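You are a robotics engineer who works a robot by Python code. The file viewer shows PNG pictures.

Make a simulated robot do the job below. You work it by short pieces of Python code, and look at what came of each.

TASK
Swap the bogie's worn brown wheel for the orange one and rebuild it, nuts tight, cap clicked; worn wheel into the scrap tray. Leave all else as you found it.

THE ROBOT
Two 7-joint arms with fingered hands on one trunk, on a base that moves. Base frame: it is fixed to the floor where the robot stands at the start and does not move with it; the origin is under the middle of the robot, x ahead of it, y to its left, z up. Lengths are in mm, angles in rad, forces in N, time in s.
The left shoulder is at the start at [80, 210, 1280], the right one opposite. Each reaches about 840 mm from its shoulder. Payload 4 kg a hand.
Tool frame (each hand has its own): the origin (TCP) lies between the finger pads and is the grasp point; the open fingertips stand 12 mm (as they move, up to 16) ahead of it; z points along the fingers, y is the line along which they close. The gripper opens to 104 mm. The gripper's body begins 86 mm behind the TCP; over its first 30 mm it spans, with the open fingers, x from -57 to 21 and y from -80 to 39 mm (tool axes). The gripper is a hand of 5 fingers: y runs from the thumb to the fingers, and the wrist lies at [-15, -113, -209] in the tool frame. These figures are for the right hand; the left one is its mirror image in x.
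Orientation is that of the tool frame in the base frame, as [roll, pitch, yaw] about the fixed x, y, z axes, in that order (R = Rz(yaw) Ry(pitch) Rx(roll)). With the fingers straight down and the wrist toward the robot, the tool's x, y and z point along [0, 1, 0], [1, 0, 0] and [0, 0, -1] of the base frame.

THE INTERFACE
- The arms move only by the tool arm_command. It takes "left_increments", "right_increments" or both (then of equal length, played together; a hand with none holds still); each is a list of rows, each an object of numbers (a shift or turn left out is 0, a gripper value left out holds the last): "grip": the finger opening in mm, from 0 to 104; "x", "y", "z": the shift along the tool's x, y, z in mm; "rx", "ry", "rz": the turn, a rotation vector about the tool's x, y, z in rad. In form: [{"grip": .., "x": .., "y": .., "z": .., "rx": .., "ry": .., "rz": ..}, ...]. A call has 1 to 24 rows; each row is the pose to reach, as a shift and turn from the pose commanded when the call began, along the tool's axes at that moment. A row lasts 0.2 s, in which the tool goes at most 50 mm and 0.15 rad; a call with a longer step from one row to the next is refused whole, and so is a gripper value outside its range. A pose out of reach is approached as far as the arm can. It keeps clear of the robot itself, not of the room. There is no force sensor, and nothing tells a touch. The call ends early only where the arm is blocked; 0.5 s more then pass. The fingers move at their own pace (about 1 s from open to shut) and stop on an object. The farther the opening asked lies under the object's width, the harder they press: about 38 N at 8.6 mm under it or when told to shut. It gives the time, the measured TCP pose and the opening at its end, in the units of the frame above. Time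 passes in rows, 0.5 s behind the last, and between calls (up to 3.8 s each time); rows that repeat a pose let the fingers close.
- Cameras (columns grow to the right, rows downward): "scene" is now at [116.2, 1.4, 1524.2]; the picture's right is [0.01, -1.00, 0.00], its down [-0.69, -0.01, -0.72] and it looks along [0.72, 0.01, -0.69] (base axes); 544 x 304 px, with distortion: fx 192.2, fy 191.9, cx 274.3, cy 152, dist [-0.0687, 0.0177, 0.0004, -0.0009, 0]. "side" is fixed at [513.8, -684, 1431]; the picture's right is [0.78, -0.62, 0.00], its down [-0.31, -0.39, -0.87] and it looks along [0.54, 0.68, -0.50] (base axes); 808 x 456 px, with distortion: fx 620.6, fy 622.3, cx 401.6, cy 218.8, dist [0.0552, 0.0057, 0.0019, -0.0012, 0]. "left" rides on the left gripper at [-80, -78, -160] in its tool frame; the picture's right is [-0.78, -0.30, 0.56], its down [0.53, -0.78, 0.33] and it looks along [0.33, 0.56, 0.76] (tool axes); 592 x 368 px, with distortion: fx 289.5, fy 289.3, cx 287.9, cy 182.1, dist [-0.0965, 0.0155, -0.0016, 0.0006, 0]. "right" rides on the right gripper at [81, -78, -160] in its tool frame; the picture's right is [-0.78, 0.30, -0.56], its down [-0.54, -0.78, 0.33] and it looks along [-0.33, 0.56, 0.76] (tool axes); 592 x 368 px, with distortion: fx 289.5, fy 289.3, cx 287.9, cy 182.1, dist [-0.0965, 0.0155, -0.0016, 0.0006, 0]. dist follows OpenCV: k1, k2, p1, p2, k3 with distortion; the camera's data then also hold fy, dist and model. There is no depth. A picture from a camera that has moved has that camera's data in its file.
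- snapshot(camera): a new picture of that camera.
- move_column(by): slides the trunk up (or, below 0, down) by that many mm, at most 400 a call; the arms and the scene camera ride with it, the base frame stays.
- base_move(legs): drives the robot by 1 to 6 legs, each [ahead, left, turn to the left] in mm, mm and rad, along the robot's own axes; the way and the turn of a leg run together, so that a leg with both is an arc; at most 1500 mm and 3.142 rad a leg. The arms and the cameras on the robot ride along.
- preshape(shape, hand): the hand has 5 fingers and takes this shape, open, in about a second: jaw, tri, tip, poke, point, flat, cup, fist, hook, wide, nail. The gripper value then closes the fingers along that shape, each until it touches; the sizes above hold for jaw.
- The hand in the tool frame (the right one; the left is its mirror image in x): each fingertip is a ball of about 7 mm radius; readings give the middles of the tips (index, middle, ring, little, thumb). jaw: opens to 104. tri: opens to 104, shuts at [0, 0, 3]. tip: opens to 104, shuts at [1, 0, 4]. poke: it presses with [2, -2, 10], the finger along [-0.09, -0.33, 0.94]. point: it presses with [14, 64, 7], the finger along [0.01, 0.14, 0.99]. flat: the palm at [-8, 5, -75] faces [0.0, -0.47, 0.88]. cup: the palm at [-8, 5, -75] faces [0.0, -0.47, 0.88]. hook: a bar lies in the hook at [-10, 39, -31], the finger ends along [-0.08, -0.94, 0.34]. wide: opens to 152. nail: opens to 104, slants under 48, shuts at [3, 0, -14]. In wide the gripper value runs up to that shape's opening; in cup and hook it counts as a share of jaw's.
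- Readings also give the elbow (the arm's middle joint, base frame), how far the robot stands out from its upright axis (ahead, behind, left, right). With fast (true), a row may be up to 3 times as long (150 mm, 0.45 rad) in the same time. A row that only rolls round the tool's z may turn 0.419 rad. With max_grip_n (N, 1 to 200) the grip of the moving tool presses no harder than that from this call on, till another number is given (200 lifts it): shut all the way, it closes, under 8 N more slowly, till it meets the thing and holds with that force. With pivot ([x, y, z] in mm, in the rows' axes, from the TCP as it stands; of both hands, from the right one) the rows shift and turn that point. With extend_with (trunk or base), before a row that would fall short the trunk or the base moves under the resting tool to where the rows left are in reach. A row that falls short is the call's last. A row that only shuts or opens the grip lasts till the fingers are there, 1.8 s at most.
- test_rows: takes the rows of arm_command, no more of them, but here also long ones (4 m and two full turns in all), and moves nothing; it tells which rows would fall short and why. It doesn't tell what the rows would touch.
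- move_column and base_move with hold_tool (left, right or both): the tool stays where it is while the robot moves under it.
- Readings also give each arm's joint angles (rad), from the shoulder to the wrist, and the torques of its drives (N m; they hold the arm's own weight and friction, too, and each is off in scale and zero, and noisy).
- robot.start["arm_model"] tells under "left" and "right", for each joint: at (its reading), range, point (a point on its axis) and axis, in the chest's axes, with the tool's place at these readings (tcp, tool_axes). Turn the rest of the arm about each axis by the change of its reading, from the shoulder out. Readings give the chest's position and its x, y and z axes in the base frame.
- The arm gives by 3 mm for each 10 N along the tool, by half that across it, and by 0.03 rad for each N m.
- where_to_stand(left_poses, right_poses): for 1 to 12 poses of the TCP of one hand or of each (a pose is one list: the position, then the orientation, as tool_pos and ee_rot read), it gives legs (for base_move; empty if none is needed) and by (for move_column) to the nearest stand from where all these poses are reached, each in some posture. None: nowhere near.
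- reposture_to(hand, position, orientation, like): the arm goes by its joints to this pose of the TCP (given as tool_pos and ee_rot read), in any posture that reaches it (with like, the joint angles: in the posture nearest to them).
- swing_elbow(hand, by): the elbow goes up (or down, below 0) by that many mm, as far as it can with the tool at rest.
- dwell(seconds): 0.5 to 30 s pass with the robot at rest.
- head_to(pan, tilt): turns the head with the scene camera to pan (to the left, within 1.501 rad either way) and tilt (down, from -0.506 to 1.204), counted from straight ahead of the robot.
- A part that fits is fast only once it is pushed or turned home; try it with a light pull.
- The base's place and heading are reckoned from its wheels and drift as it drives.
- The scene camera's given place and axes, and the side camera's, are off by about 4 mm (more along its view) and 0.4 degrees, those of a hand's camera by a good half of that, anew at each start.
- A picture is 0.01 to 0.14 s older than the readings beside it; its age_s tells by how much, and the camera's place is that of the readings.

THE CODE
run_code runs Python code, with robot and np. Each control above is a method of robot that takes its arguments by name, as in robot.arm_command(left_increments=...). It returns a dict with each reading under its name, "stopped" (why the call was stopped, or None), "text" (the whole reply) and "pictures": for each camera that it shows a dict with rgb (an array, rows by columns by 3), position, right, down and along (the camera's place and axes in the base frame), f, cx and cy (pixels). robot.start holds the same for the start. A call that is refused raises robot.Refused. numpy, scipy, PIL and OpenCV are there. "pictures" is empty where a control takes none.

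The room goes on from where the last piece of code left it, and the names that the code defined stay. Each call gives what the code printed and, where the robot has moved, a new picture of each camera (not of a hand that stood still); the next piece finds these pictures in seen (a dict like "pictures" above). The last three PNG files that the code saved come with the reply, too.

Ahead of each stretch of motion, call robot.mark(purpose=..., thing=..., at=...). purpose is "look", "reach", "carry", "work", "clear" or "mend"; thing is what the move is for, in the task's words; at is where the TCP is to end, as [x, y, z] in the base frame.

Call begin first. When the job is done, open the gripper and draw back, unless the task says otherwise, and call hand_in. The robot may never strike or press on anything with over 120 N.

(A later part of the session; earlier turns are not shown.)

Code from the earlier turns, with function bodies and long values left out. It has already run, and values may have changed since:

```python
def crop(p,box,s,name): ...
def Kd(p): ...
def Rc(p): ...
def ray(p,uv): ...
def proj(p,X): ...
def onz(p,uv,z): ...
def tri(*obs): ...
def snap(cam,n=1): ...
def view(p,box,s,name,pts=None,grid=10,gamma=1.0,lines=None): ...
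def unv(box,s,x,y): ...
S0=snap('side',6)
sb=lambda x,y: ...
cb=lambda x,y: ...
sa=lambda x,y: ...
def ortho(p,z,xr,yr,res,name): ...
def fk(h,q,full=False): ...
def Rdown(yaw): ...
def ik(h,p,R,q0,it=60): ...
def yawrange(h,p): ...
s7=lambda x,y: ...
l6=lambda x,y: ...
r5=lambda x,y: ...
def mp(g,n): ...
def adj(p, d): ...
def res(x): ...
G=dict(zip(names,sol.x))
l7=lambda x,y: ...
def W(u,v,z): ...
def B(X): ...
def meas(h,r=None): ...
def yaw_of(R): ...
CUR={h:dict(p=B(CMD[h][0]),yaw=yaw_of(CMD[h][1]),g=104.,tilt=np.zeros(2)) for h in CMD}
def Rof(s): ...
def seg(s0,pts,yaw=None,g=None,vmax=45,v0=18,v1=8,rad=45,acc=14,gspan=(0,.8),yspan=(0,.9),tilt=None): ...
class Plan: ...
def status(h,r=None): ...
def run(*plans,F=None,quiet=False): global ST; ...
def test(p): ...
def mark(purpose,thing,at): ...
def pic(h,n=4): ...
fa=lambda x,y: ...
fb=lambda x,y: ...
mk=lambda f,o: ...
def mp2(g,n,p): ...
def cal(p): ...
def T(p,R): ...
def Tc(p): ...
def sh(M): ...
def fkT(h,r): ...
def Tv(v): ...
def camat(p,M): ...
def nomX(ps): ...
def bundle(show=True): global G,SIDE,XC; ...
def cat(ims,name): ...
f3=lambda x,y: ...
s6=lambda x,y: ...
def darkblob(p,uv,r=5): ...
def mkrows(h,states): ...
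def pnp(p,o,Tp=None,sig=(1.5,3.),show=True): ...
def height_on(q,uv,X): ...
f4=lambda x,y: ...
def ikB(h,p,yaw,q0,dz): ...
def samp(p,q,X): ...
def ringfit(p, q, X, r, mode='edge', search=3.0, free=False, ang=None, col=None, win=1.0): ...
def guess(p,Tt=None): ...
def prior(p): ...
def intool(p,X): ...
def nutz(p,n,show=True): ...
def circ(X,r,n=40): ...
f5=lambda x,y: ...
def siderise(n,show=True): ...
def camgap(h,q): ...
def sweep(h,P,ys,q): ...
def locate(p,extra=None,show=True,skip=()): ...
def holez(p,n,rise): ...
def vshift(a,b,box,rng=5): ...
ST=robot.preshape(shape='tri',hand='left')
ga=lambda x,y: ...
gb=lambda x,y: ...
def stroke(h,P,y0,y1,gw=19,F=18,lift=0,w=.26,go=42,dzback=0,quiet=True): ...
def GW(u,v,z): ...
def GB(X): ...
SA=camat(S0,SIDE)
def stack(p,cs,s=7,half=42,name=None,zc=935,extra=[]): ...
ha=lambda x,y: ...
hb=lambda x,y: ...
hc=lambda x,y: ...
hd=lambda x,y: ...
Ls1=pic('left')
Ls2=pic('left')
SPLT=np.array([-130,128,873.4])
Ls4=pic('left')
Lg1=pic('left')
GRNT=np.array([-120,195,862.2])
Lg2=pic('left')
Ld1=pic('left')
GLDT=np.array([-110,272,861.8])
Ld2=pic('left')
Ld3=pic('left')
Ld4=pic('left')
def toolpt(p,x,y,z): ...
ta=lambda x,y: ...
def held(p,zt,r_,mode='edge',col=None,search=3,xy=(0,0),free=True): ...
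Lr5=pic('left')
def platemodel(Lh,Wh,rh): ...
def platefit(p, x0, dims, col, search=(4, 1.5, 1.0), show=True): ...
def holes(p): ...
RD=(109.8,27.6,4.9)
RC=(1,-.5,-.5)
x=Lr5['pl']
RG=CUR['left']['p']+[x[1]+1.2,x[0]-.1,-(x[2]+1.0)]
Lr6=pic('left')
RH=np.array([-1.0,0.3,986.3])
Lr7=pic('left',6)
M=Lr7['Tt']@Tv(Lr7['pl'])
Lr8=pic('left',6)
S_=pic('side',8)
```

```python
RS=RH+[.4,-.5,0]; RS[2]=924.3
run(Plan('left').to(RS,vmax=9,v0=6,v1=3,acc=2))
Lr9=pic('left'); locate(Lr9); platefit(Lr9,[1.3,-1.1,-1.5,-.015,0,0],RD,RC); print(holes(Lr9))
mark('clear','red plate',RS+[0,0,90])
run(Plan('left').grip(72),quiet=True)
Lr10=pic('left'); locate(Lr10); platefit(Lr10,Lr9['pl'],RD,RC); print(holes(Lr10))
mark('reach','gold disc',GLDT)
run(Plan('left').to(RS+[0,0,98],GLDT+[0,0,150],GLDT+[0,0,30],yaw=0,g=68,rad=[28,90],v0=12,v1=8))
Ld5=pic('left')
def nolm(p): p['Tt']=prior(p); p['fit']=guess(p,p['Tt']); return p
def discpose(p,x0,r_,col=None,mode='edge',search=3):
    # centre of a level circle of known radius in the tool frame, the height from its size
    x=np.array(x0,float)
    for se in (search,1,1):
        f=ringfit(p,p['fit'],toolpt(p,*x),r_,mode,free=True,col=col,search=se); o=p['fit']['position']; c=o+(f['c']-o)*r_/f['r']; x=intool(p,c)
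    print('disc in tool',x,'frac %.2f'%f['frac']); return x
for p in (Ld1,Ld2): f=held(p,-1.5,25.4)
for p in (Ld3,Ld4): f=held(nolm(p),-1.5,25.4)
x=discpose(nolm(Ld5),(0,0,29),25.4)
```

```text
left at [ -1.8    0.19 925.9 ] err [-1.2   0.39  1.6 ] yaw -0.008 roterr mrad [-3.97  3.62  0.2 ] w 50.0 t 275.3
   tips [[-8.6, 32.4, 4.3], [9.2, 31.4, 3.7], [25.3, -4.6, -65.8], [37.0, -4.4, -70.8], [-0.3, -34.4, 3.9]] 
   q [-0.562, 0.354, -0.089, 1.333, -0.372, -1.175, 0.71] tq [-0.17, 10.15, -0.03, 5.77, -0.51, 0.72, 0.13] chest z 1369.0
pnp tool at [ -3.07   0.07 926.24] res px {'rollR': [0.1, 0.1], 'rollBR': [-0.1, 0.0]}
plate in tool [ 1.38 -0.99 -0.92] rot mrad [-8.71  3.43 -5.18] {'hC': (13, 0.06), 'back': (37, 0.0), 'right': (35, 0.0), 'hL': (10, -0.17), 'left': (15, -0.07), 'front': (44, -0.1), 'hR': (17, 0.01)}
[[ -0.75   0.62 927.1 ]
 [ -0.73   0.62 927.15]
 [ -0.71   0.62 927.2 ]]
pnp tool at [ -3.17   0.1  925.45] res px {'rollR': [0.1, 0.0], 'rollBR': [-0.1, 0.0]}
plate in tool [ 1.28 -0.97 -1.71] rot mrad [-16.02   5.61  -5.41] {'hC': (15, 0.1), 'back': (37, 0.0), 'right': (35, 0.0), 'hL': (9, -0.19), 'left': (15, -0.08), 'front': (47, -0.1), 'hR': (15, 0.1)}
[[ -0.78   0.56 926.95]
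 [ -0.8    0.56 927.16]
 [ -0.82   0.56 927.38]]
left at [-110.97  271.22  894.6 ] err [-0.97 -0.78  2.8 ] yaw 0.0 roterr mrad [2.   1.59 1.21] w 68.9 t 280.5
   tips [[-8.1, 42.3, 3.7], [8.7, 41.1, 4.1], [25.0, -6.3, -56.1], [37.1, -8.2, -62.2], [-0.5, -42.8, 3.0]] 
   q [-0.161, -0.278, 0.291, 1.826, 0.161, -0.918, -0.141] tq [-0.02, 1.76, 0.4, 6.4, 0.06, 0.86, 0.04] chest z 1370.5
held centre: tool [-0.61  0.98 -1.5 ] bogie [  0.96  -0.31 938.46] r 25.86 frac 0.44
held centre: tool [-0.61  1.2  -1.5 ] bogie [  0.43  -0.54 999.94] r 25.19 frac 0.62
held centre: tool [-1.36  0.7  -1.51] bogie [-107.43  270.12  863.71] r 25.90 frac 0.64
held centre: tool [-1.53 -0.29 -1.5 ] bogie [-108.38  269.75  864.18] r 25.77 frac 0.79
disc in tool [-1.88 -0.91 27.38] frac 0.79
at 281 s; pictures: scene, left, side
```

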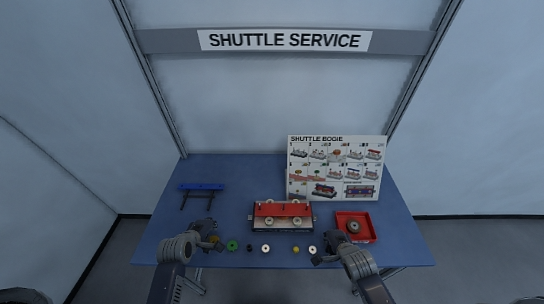

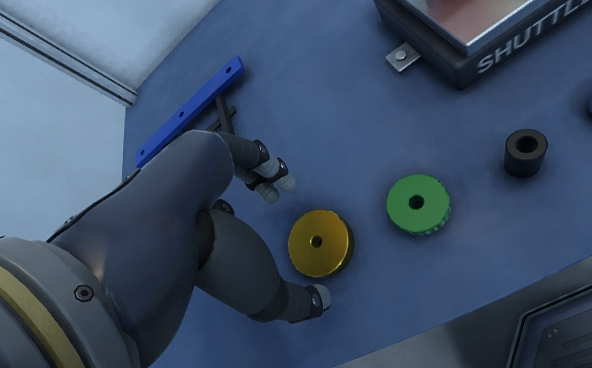

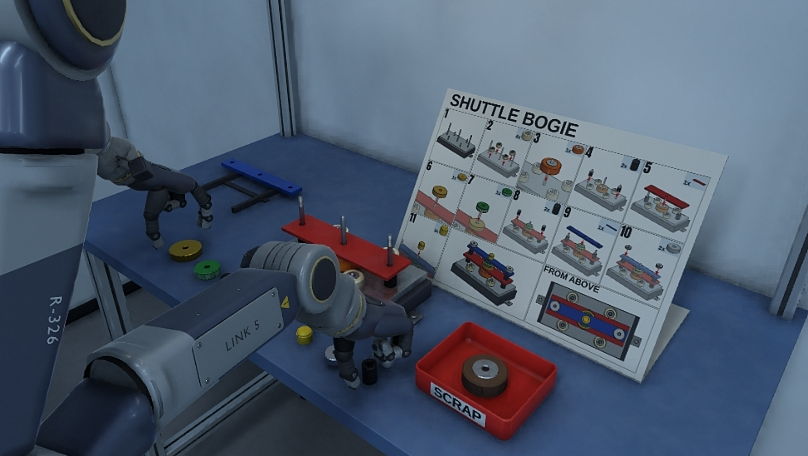

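```python
f=held(Ld5,29.3,25.8); e=intool(Ld5,f['c'])
GG=GLDT+[e[1]-.2,e[0]+.3,0]; print(GG)
run(Plan('left').to(GG+[0,0,14],GG,g=64,vmax=14,v0=12,v1=5,rad=8).grip(42.5),F=15)
Ld6=nolm(pic('left')); f=held(Ld6,-1.3,25.8); e=intool(Ld6,f['c'])
assert ST['left_gripper_width']>43
AX=B(GW(0,0,0))[:2]
DH=np.array([AX[0]-e[1]+1.7,AX[1]-e[0]+.2,991.0])
mark('carry','gold disc',(DH[0],DH[1],936.2))
run(Plan('left').to(GG+[0,0,150],DH+[0,0,18],DH,rad=[90,16],v0=10,v1=5,acc=11))
Ld7=pic('left',6); locate(Ld7); f=held(Ld7,-1.3,25.8); fh=held(Ld7,-1.3,5.2,search=2)
S_=pic('side',8); fs=ringfit(S_,SA,f['c'],25.8,'edge',search=3); print('side',GB(fs['c']),fs['frac'])
cat([view(Ld7,(250,185,350,285),7,None,gamma=.8,pts=np.r_[f['pts'],fh['pts']],lines=[proj(Ld7['fit'],circ(GW(0,0,f['c'][2]),5))]),view(S_,(310,180,380,250),10,None,gamma=.6,lines=[proj(SA,circ(GW(0,0,f['c'][2]),r_)) for r_ in(5,25.8)])],'a.png')
```

```text
held centre: tool [-1.09 -0.11 29.3 ] bogie [-108.81  269.32  864.97] r 25.66 frac 0.78
[-110.31  271.21  861.8 ]
left at [-111.79  271.2   861.2 ] err [-1.48 -0.01 -0.6 ] yaw 0.0 roterr mrad [ 2.   -0.59  3.2 ] w 45.0 t 282.6
   tips [[-9.1, 30.1, 4.2], [8.7, 28.9, 4.1], [24.9, -6.3, -62.8], [36.2, -7.1, -66.7], [0.2, -29.4, 2.7]] 
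   q [-0.162, -0.281, 0.281, 1.724, 0.166, -0.812, -0.148] tq [-0.05, 2.25, 0.3, 6.95, 0.05, 0.61, 0.05] chest z 1370.5
held centre: tool [-0.65  1.86 -1.3 ] bogie [-107.23  269.89  863.08] r 25.92 frac 0.60
left at [ -5.24   0.85 990.8 ] err [-1.76 -0.83 -0.2 ] yaw 0.0 roterr mrad [4.   1.6  2.21] w 44.8 t 285.7
   tips [[-9.1, 30.1, 4.2], [8.7, 28.9, 4.1], [25.4, -3.7, -65.5], [37.8, -5.1, -71.1], [0.2, -29.4, 2.7]] 
   q [-0.555, 0.412, -0.106, 1.487, -0.351, -1.382, 0.648] tq [0.04, 10.92, -0.34, 7.05, -0.67, 0.94, 0.09] chest z 1369.3
pnp tool at [ -5.79   0.86 991.01] res px {'rollL': [0.2, 0.0], 'rollR': [0.0, -0.1], 'rollBR': [-0.2, 0.1]}
held centre: tool [-1.16  0.78 -1.31] bogie [ -1.68  -1.14 992.31] r 25.31 frac 0.43
held centre: tool [-0.6   1.53 -1.31] bogie [ -0.94  -0.58 992.31] r 5.28 frac 0.57
side [ -2.26  -0.39 992.31] 0.19444444444444445
at 286 s; pictures: scene, left, side, a.png
```

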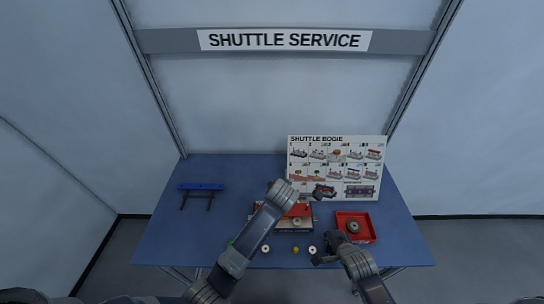

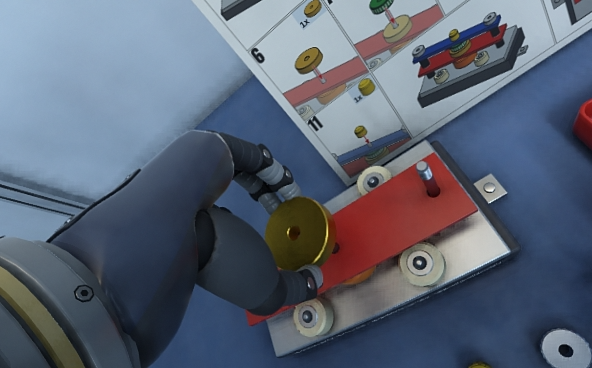

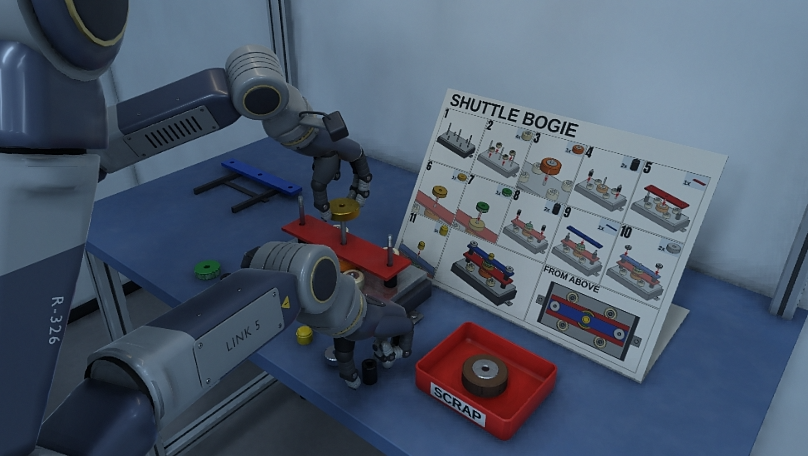

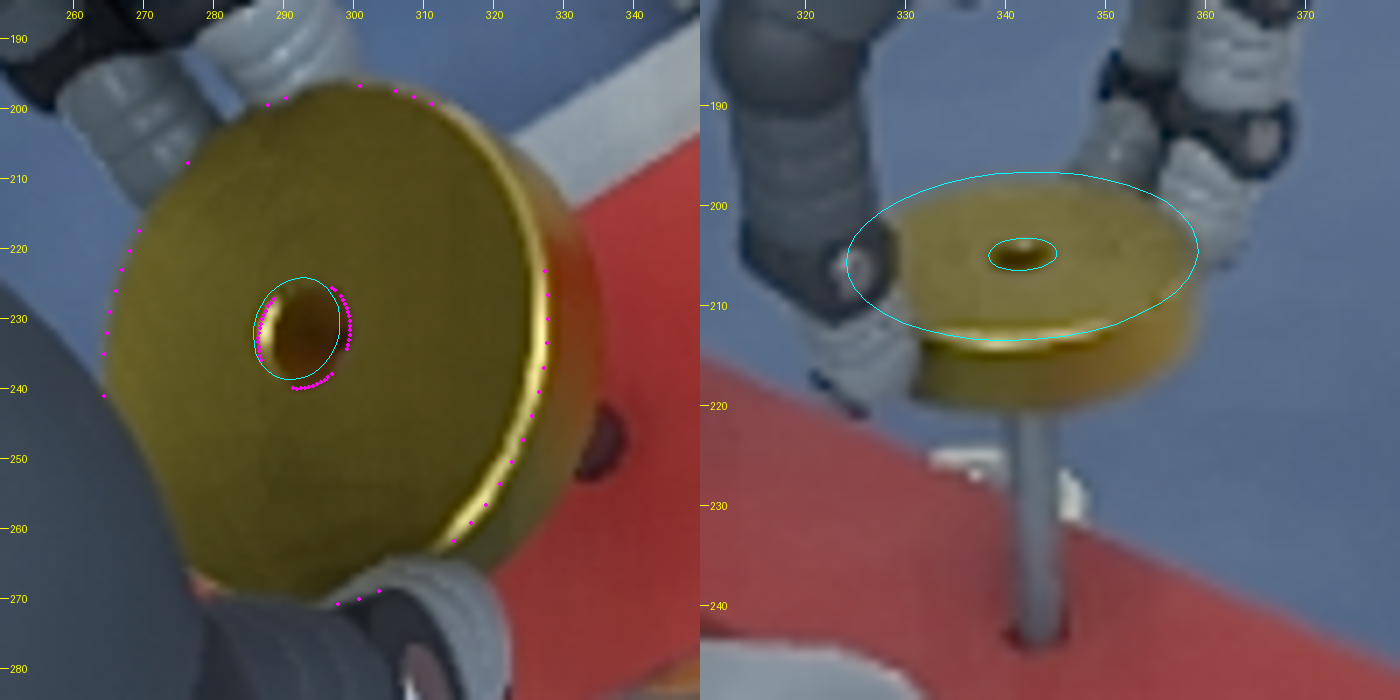

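```python
def entered(h,p,ref,box,tol=1.2):
    # the part must not have moved in the hand
    a=ref['rgb'][box[1]:box[3],box[0]:box[2]].astype(np.float32).mean(2); b=p['rgb'][box[1]:box[3],box[0]:box[2]].astype(np.float32).mean(2)
    zerr=p['Tt'][2,3]-CUR[h]['p'][2]; print('z lag %.1f'%zerr); return zerr<3
D1=DH+[1.2,.5,0]
run(Plan('left').to(D1+[0,0,-2],D1+[0,0,-20],rad=1,vmax=6,v0=3,v1=6,acc=1),quiet=True)
Ld8=pic('left'); locate(Ld8); f=held(Ld8,-1.3,25.8); e=intool(Ld8,f['c'])
assert Ld8['Tt'][2,3]-CUR['left']['p'][2]<2.8 and np.abs(e[:2]-[-.9,1.2]).max()<1.6
DS=np.array([D1[0],D1[1],935.8])
run(Plan('left').to(DS,vmax=12,v0=8,v1=4,acc=4))
Ld9=pic('left'); locate(Ld9); f=held(Ld9,-1.3,25.8)
mark('clear','gold disc',DS+[0,0,80])
run(Plan('left').grip(66),quiet=True); Ld10=pic('left'); locate(Ld10); f=held(Ld10,-1.3,25.8)
cat([view(p,(255,190,345,280),5,None,gamma=.7) for p in (Ld1,Ld9,Ld10)],'a.png')
```

```text
pnp tool at [ -4.22   1.7  971.6 ] res px {'rollL': [0.3, 0.0], 'rollR': [-0.1, 0.1], 'rollBR': [-0.2, -0.2]}
held centre: tool [-1.15  0.78 -1.3 ] bogie [ -0.11  -0.29 972.9 ] r 25.36 frac 0.42
left at [ -3.7    1.33 939.4 ] err [-1.42 -0.85  3.6 ] yaw 0.0 roterr mrad [ 2.   -0.59  3.2 ] w 43.8 t 288.6
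   tips [[-9.1, 30.1, 4.2], [8.7, 28.9, 4.1], [25.4, -3.7, -65.5], [37.8, -5.1, -71.1], [-1.1, -29.6, 3.0]] 
   q [-0.548, 0.36, -0.108, 1.367, -0.37, -1.218, 0.709] tq [-0.22, 9.34, -0.04, 5.09, -0.31, 0.59, 0.03] chest z 1369.6
pnp tool at [ -4.18   1.95 938.98] res px {'rollR': [0.0, 0.1], 'rollBR': [-0.1, -0.0]}
held centre: tool [-1.68  0.89 -1.3 ] bogie [  0.04  -0.57 940.28] r 25.58 frac 0.44
pnp tool at [ -4.06   2.18 936.06] res px {'rollR': [0.2, 0.0], 'rollBR': [-0.2, -0.0]}
held centre: tool [-0.1   2.16 -1.3 ] bogie [  1.41   1.25 937.36] r 26.23 frac 0.57
at 290 s; pictures: scene, left, side, a.png
```

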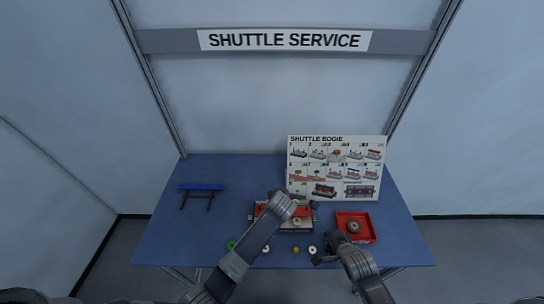

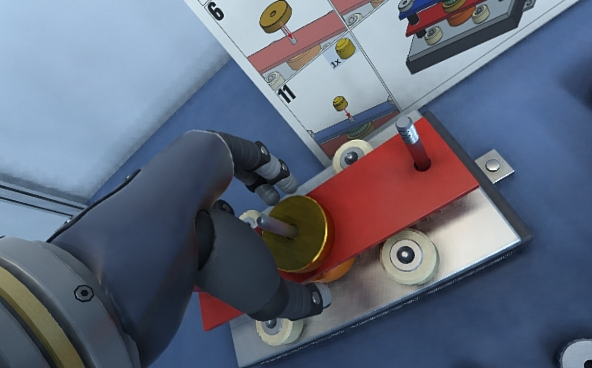

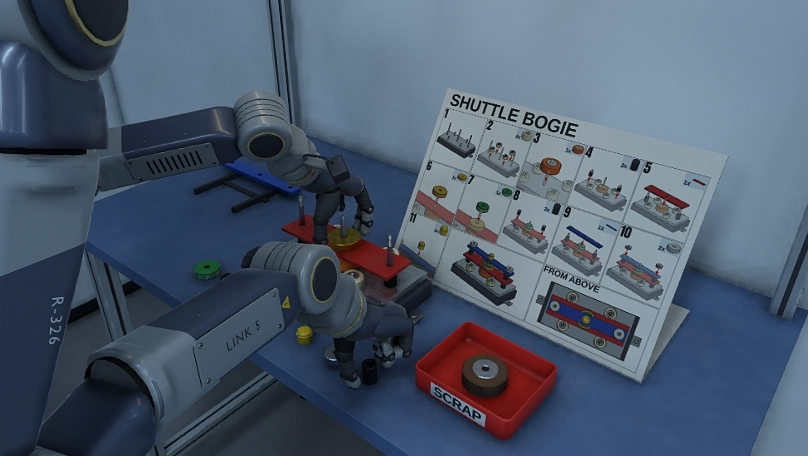

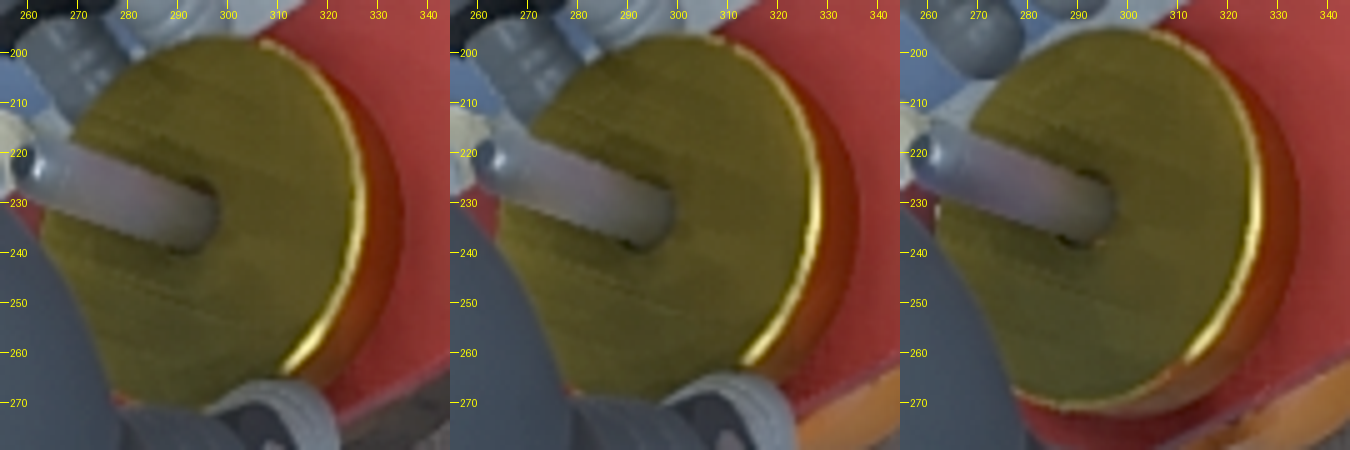

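```python
mark('reach','green gear',GRNT)
run(Plan('left').to(DS+[0,0,86],GRNT+[0,0,150],GRNT+[0,0,30],g=56,rad=[28,90],v0=12,v1=8),quiet=True)
Lg5=nolm(pic('left')); Sg=pic('side',6)
f=held(Lg5,30.6,20.2); e=intool(Lg5,f['c']); assert np.abs(e[:2]).max()<4
GG=GRNT+[e[1]+.2,e[0],-.4]; print(GG)
run(Plan('left').to(GG+[0,0,14],GG,g=54,vmax=14,v0=12,v1=5,rad=8).grip(32),F=10)
Lg6=nolm(pic('left')); f=held(Lg6,0,20.2); e=intool(Lg6,f['c'])
assert ST['left_gripper_width']>32.2
DH=np.array([AX[0]-e[1]+2.1,AX[1]-e[0]+.5,992.0])
mark('carry','green gear',(DH[0],DH[1],950.5))
run(Plan('left').to(GG+[0,0,150],DH+[0,0,18],DH,rad=[90,16],v0=10,v1=5,acc=11))
Lg7=pic('left',6); locate(Lg7); f=held(Lg7,0,20.2); fh=held(Lg7,0,5.,search=2)
for p in (Lg1,Lg2): held(p,-.25,20.2)
S_=pic('side',8)
cat([view(Lg7,(250,185,350,285),7,None,gamma=.8,pts=np.r_[f['pts'],fh['pts']],lines=[proj(Lg7['fit'],circ(GW(0,0,f['c'][2]),5))]),view(S_,(310,180,380,250),10,None,gamma=.6,lines=[proj(SA,circ(GW(0,0,f['c'][2]),r_)) for r_ in(5,20.2)])],'a.png')
cat([view(s,(300,210,400,270),7,None,gamma=.6) for s in (S0,Sg)],'b.png')
```

```text
held centre: tool [ 0.27  0.46 30.6 ] bogie [-118.45  194.04  861.12] r 19.91 frac 0.51
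[-119.34  195.27  861.8 ]
left at [-121.43  194.87  861.8 ] err [-2.09 -0.4  -0.  ] yaw 0.0 roterr mrad [2.   1.59 1.21] w 34.1 t 295.3
   tips [[-9.7, 23.7, 3.8], [9.9, 23.2, 3.2], [25.5, -6.7, -60.9], [35.5, -6.6, -66.8], [0.4, -23.9, 3.2]] 
   q [-0.323, -0.307, 0.11, 1.754, -0.152, -0.824, 0.305] tq [0.0, 2.17, 0.36, 6.65, -0.19, 0.81, 0.06] chest z 1368.1
held centre: tool [-0.56  0.85 -0.  ] bogie [-117.49  193.59  862.48] r 20.03 frac 0.57
left at [ -5.25   1.27 992.6 ] err [-3.18 -0.62  0.6 ] yaw 0.0 roterr mrad [4.   1.6  2.21] w 34.2 t 298.2
   tips [[-9.7, 23.7, 3.8], [9.2, 23.0, 4.3], [25.4, -3.3, -64.3], [37.0, -6.2, -69.9], [-0.2, -25.0, 2.5]] 
   q [-0.55, 0.417, -0.115, 1.485, -0.349, -1.388, 0.651] tq [-0.14, 9.95, 0.0, 6.29, -0.53, 0.76, 0.05] chest z 1368.9
pnp tool at [ -5.45  -0.65 992.26] res px {'rollL': [0.5, 0.0], 'rollR': [0.0, 0.2], 'rollBR': [-0.3, -0.2]}
held centre: tool [-1.09  0.29 -0.  ] bogie [ -1.83  -2.57 992.26] r 19.99 frac 0.56
held centre: tool [-0.71  0.55 -0.  ] bogie [ -1.57  -2.19 992.26] r 4.51 frac 0.76
held centre: tool [-0.96  0.15 -0.25] bogie [  0.34  -0.9  951.  ] r 20.13 frac 0.58
held centre: tool [-0.75 -0.04 -0.25] bogie [  0.1   -1.08 998.78] r 20.19 frac 0.64
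at 298 s; pictures: scene, left, side, a.png, b.png
```

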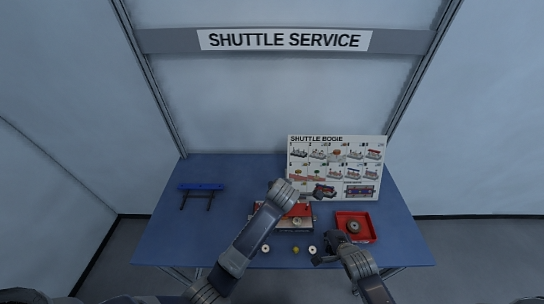

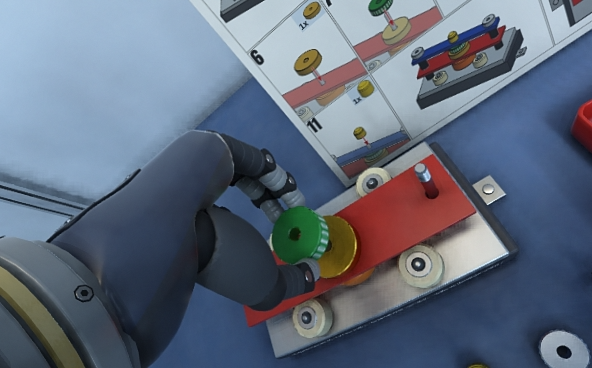

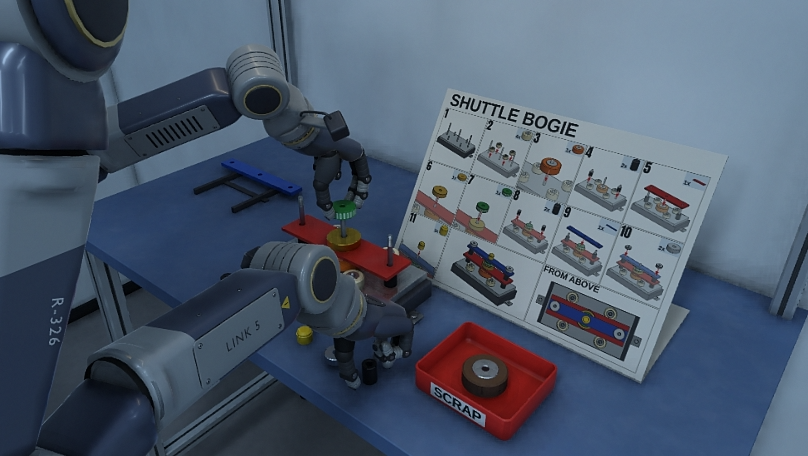

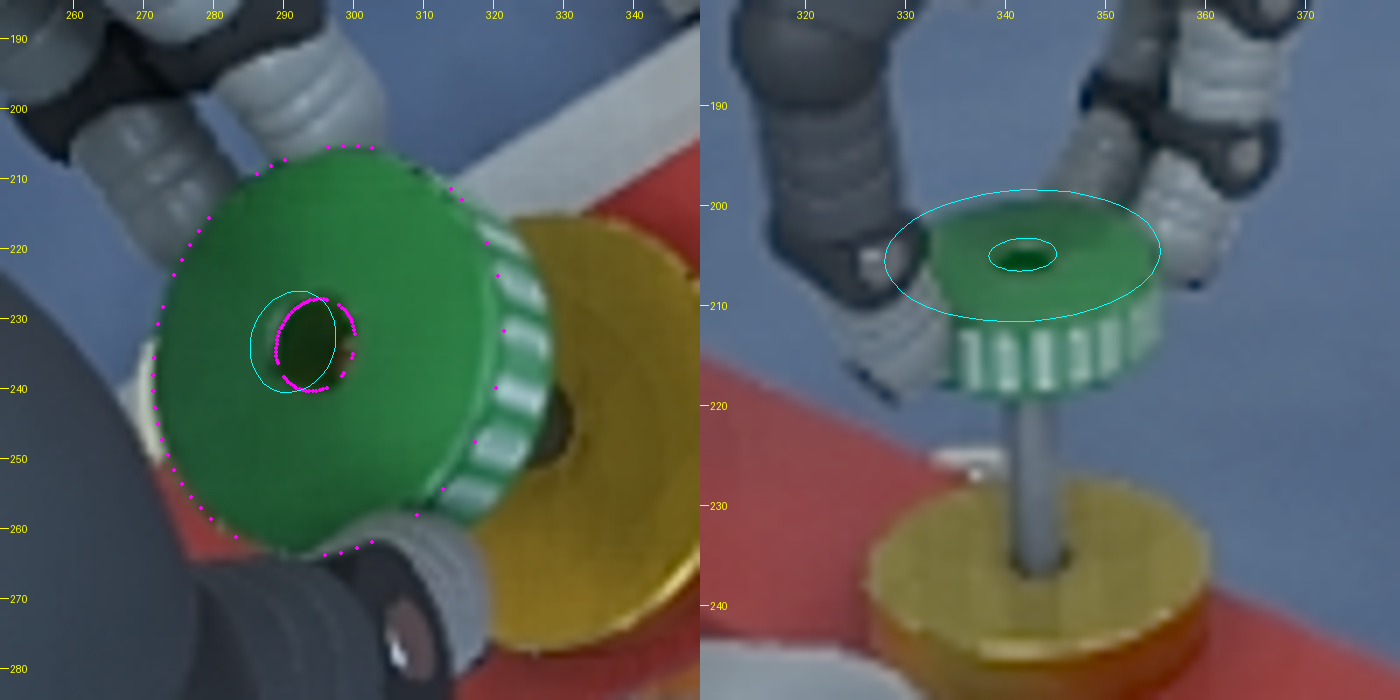

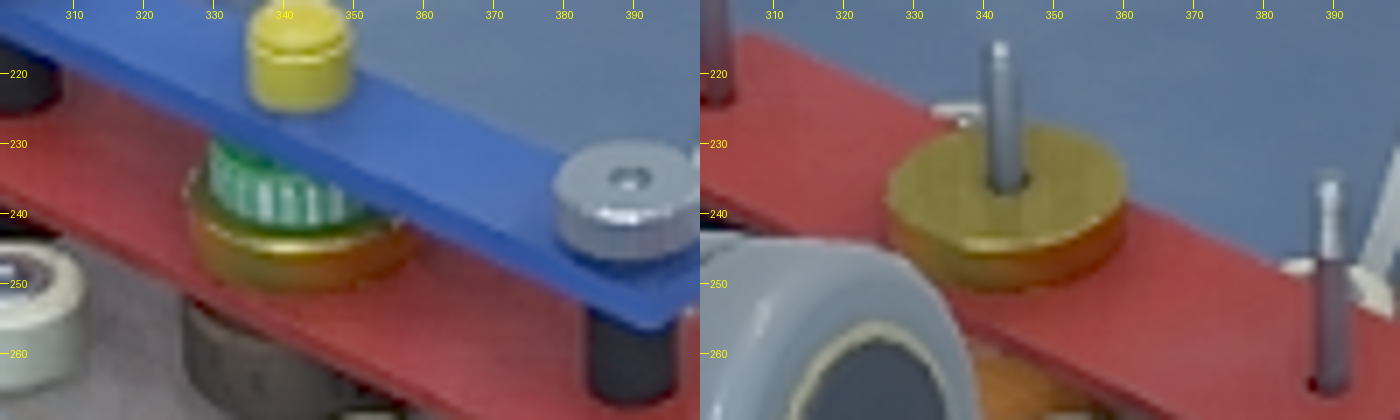

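```python
D1=DH+[1.6,1.4,0]
run(Plan('left').to(D1+[0,0,-2],D1+[0,0,-20],rad=1,vmax=6,v0=3,v1=6,acc=1),quiet=True)
Lg8=pic('left'); locate(Lg8); f=held(Lg8,0,20.2); e=intool(Lg8,f['c'])
assert Lg8['Tt'][2,3]-CUR['left']['p'][2]<2.8 and np.abs(e[:2]-[-1,.3]).max()<1.6
DS=np.array([D1[0],D1[1],950.6])
run(Plan('left').to(DS,vmax=9,v0=7,v1=3,acc=3))
Lg9=pic('left'); locate(Lg9); f=held(Lg9,0,20.2)
mark('clear','green gear',DS+[0,0,70])
run(Plan('left').grip(56),quiet=True); Lg10=pic('left'); locate(Lg10); f=held(Lg10,0,20.2)
cat([view(p,(255,190,345,280),5,None,gamma=.7) for p in (Lg1,Lg9,Lg10)],'a.png')
```

```text
pnp tool at [ -2.98   2.13 972.1 ] res px {'rollL': [0.3, -0.0], 'rollR': [-0.0, 0.2], 'rollBR': [-0.3, -0.2]}
held centre: tool [-1.42 -0.14 -0.  ] bogie [  0.21  -0.13 972.1 ] r 19.98 frac 0.54
left at [ -0.98   1.14 952.2 ] err [-0.51 -2.15  1.6 ] yaw 0.0 roterr mrad [4.   1.6  2.21] w 32.8 t 300.7
   tips [[-7.7, 24.8, 3.9], [7.9, 22.7, 3.1], [24.9, -5.1, -62.2], [36.0, -6.5, -68.5], [-0.2, -25.7, 3.0]] 
   q [-0.541, 0.377, -0.115, 1.396, -0.36, -1.262, 0.688] tq [0.51, 9.56, 0.1, 5.77, -0.65, 0.79, 0.01] chest z 1368.9
pnp tool at [ -2.29   1.76 952.19] res px {'rollL': [0.2, 0.1], 'rollR': [0.0, 0.2], 'rollBR': [-0.2, -0.2]}
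held centre: tool [-1.42 -0.56 -0.01] bogie [  0.47  -0.49 952.19] r 19.88 frac 0.56
pnp tool at [ -2.05   2.18 951.29] res px {'rollR': [0.1, 0.0], 'rollBR': [-0.1, -0.1]}
held centre: tool [-1.31 -0.64 -0.  ] bogie [  0.63   0.04 951.29] r 20.28 frac 0.54
at 302 s; pictures: scene, left, side, a.png
```

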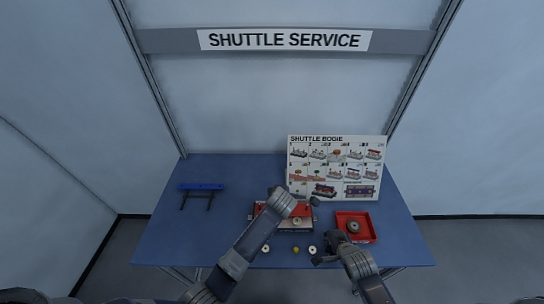

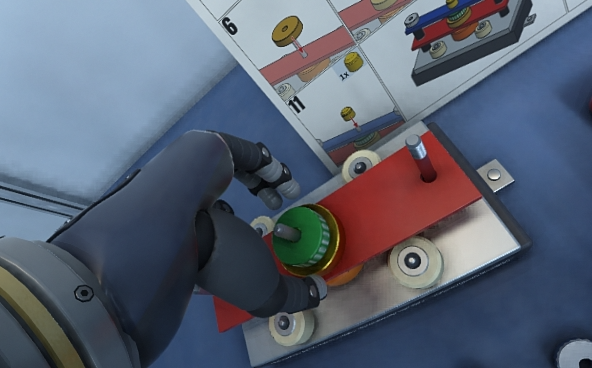

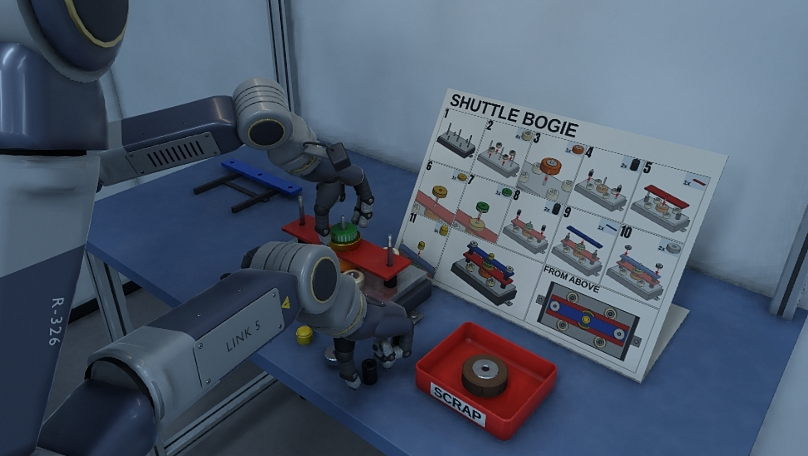

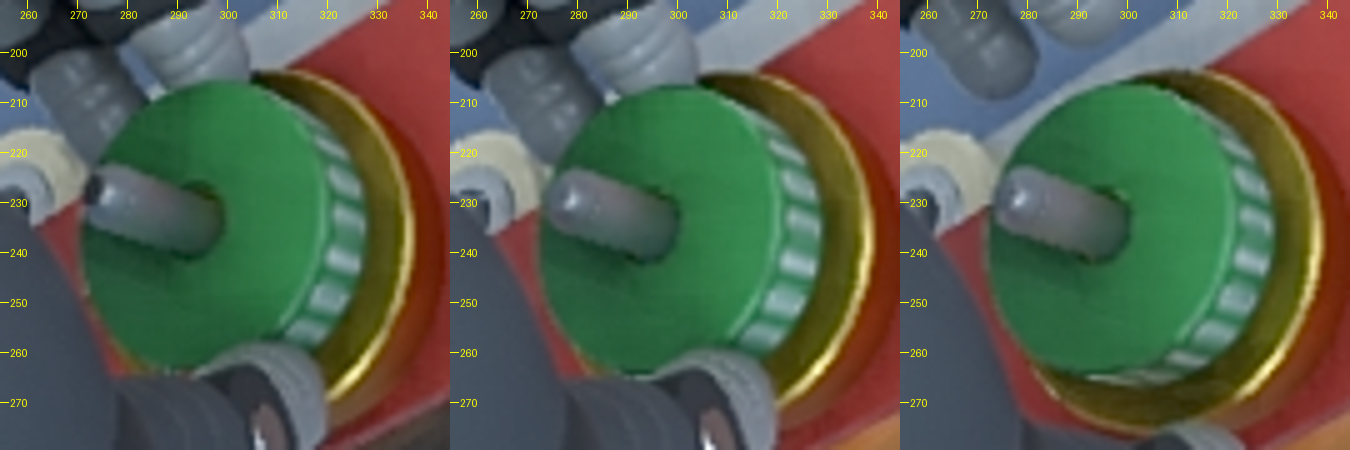

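```python
mark('reach','left spacer',SPLT)
run(Plan('left').to(DS+[0,0,70],SPLT+[0,0,140],SPLT+[0,0,34],g=36,rad=[26,80],v0=12,v1=8),quiet=True)
Ls5=nolm(pic('left'))
for p,z in ((Ls1,-5.05),(Ls2,-5.05),(nolm(Ls4),-4.3)): held(p,z,9.5)
f=held(Ls5,29.9,9.5); e=intool(Ls5,f['c']); assert np.abs(e[:2]).max()<4
GG=SPLT+[e[1]-.6,e[0]+.1,-.5]; print(GG)
run(Plan('left').to(GG+[0,0,16],GG,g=32,vmax=14,v0=12,v1=5,rad=8).grip(10),F=7)
Ls6=nolm(pic('left')); f=held(Ls6,-4.8,9.5); e=intool(Ls6,f['c'])
assert ST['left_gripper_width']>12.5
PL=B(GW(0,G['a'],0))[:2]; PR=B(GW(0,-G['a'],0))[:2]
DH=np.array([PL[0]-e[1]+2.5,PL[1]-e[0]+.3,1003.5])
mark('carry','left spacer',(DH[0],DH[1],948.5))
run(Plan('left').to(GG+[0,0,150],DH+[0,0,16],DH,rad=[80,14],v0=10,v1=5,acc=11))
Ls7=pic('left',8); locate(Ls7); f=held(Ls7,-4.8,9.5)
S_=pic('side',8); z0=Ls7['Tt'][2,3]
cat([view(Ls7,(265,205,345,275),9,None,gamma=.5,pts=f['pts'],lines=[proj(Ls7['fit'],circ(GW(0,G['a'],z),r_)) for z,r_ in((z0+4.8,9.5),(z0-24.2,9.5),(G['zn'],3.5))]),view(S_,(275,160,325,220),10,None,gamma=.5,lines=[proj(SA,circ(GW(0,G['a'],z),r_)) for z,r_ in((z0+4.8,9.5),(z0-24.2,9.5))])],'a.png')
z0=Ls1['Tt'][2,3]; view(Ls1,(265,205,345,275),9,'b.png',gamma=.5,lines=[proj(Ls1['fit'],circ(GW(0,G['a'],z),r_)) for z,r_ in((954,9.5),(925,9.5),(G['zn'],3.5))])
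```

```text
held centre: tool [-0.15  1.16 -5.05] bogie [ -0.31  91.75 954.  ] r 9.98 frac 0.60
held centre: tool [ 0.    0.94 -5.05] bogie [  -0.71   90.41 1016.29] r 10.02 frac 0.67
held centre: tool [ 0.03  0.96 -4.3 ] bogie [-127.62  126.68  878.26] r 10.00 frac 0.67
held centre: tool [ 0.05  0.27 29.9 ] bogie [-128.85  127.22  878.88] r 9.92 frac 0.81
[-130.33  128.15  872.9 ]
left at [-129.73  126.86  874.6 ] err [ 0.6  -1.28  1.7 ] yaw 0.0 roterr mrad [2.   1.6  3.21] w 12.9 t 307.0
   tips [[-8.7, 12.4, 4.2], [8.4, 13.7, 4.0], [25.1, -6.8, -61.1], [36.7, -6.5, -67.2], [-0.4, -15.2, 3.0]] 
   q [-0.478, -0.255, -0.023, 1.758, -0.375, -0.955, 0.639] tq [0.13, 2.62, 0.38, 6.36, -0.44, 0.69, 0.02] chest z 1370.8
held centre: tool [ 1.68  0.49 -4.8 ] bogie [-127.28  127.73  880.18] r 9.80 frac 0.72
left at [  -3.2    91.46 1002.4 ] err [-2.04 -0.02 -1.1 ] yaw 0.0 roterr mrad [2.   1.6  3.21] w 13.9 t 309.4
   tips [[-8.7, 12.4, 4.2], [9.4, 13.1, 4.0], [24.5, -5.5, -65.1], [36.0, -6.1, -70.0], [-1.0, -14.5, 2.6]] 
   q [-0.414, 0.291, 0.005, 1.684, -0.255, -1.381, 0.389] tq [0.13, 8.15, -0.05, 6.3, -0.4, 0.85, 0.07] chest z 1368.5
pnp tool at [  -2.83   91.75 1002.52] res px {'rollL': [0.2, 0.2], 'rollR': [-0.1, 0.1], 'rollBL': [0.1, -0.2], 'rollBR': [-0.2, -0.1]}
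held centre: tool [ 1.68  0.38 -4.8 ] bogie [   0.71   92.58 1007.32] r 9.93 frac 0.74
at 309 s; pictures: scene, left, side, a.png, b.png
```

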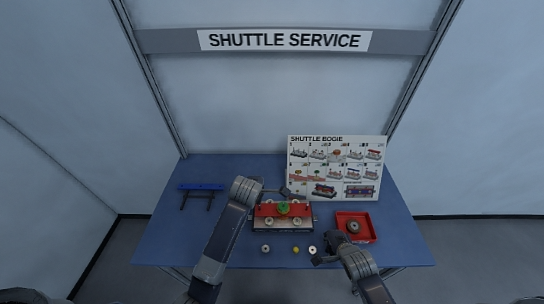

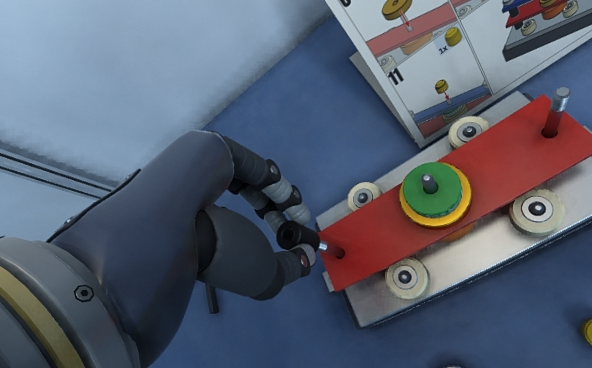

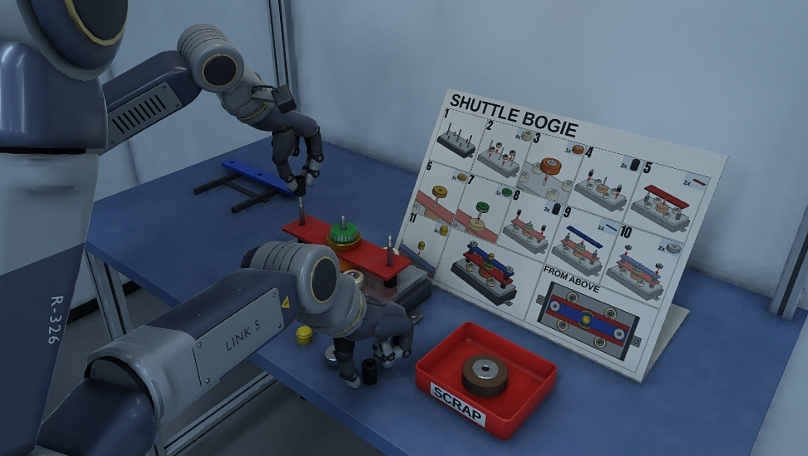

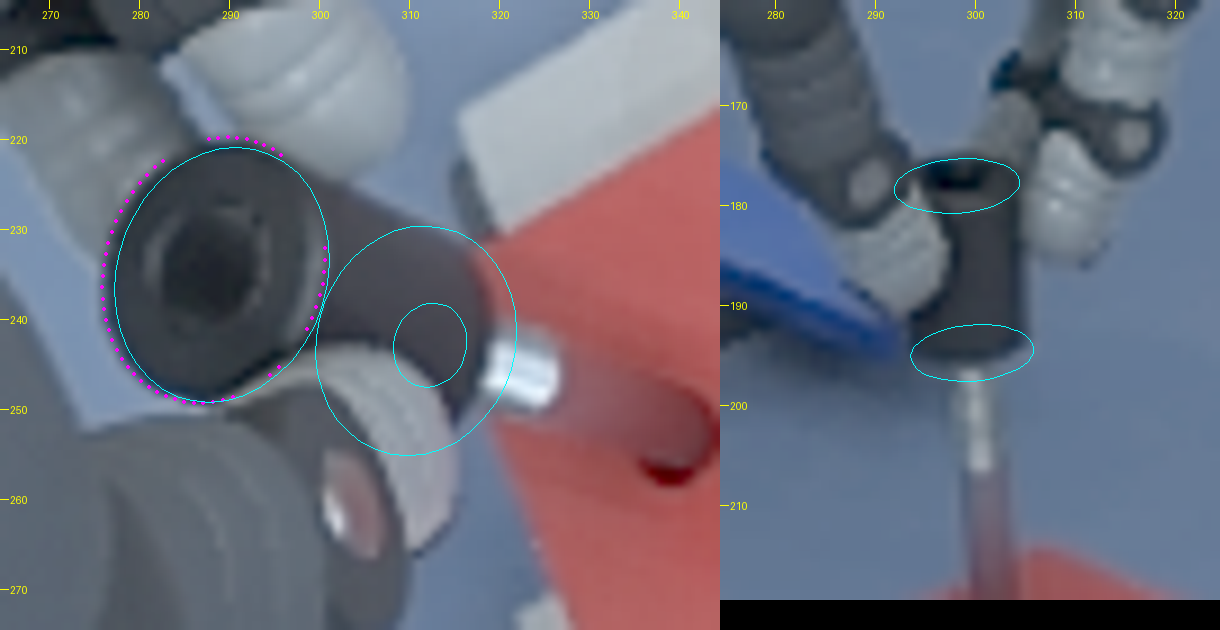

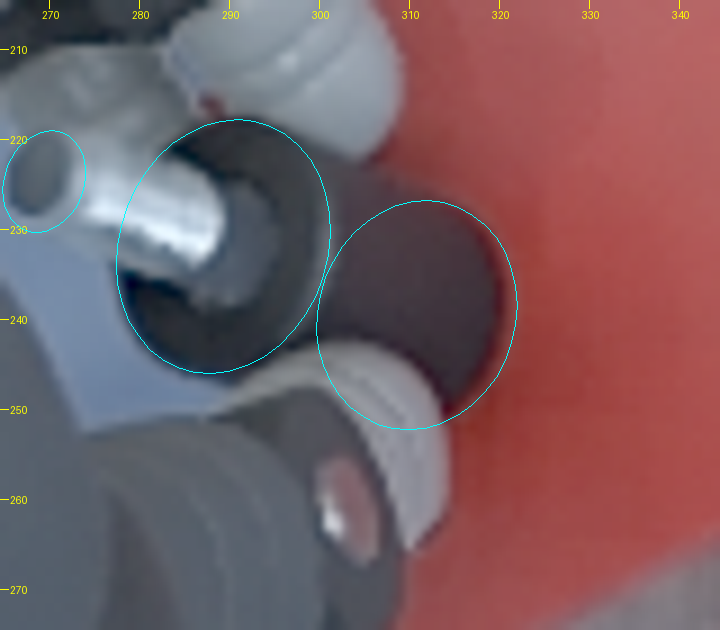

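```python
D1=DH+[-.2,-.1,0]
run(Plan('left').to(D1+[0,0,-17],vmax=4,v0=2.5,v1=4,acc=.5),quiet=True)
Ls8=pic('left'); locate(Ls8); f=held(Ls8,-4.8,9.5); e=intool(Ls8,f['c'])
view(Ls8,(265,205,345,275),8,'a.png',gamma=.5)
assert Ls8['Tt'][2,3]-CUR['left']['p'][2]<2.0 and np.abs(e[:2]-[1.7,.4]).max()<1.4
DS=np.array([D1[0],D1[1],948.0])
run(Plan('left').to(DS,vmax=10,v0=6,v1=3,acc=3))
Ls9=pic('left'); locate(Ls9); f=held(Ls9,-4.8,9.5)
mark('clear','left spacer',DS+[0,0,70])
run(Plan('left').grip(36),quiet=True); Ls10=pic('left'); locate(Ls10); f=held(Ls10,-5.3,9.5)
cat([view(p,(260,200,330,270),6,None,gamma=.5) for p in (Ls1,Ls9,Ls10)],'b.png')
```

```text
pnp tool at [ -2.47  90.2  986.21] res px {'rollL': [0.2, 0.0], 'rollR': [-0.2, -0.0], 'rollBL': [-0.1, 0.2], 'rollBR': [0.2, -0.1]}
held centre: tool [ 1.66  0.46 -4.8 ] bogie [  1.16  91.01 991.01] r 9.93 frac 0.76
left at [ -1.58  90.89 949.2 ] err [-0.22 -0.49  1.2 ] yaw 0.0 roterr mrad [ 2.   -0.59  3.2 ] w 14.2 t 312.7
   tips [[-8.7, 12.4, 4.2], [9.0, 12.8, 2.9], [24.8, -5.5, -64.5], [36.0, -6.1, -70.0], [0.1, -14.7, 2.8]] 
   q [-0.414, 0.227, 0.0, 1.567, -0.269, -1.204, 0.442] tq [-0.08, 7.69, 0.05, 5.75, -0.24, 0.65, 0.02] chest z 1368.5
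pnp tool at [ -2.3   90.51 948.75] res px {'rollL': [0.4, 0.2], 'rollR': [-0.1, 0.3], 'rollBL': [-0.0, -0.4], 'rollBR': [-0.2, -0.3]}
held centre: tool [ 1.87 -0.16 -4.8 ] bogie [  0.7   91.54 953.55] r 9.94 frac 0.57
pnp tool at [ -2.36  90.39 948.19] res px {'rollL': [0.4, 0.2], 'rollR': [-0.1, 0.3], 'rollBL': [-0.0, -0.5], 'rollBR': [-0.2, -0.2]}
held centre: tool [ 2.89  1.05 -5.29] bogie [  1.85  92.44 953.49] r 9.64 frac 0.38
at 314 s; pictures: scene, left, side, a.png, b.png
```

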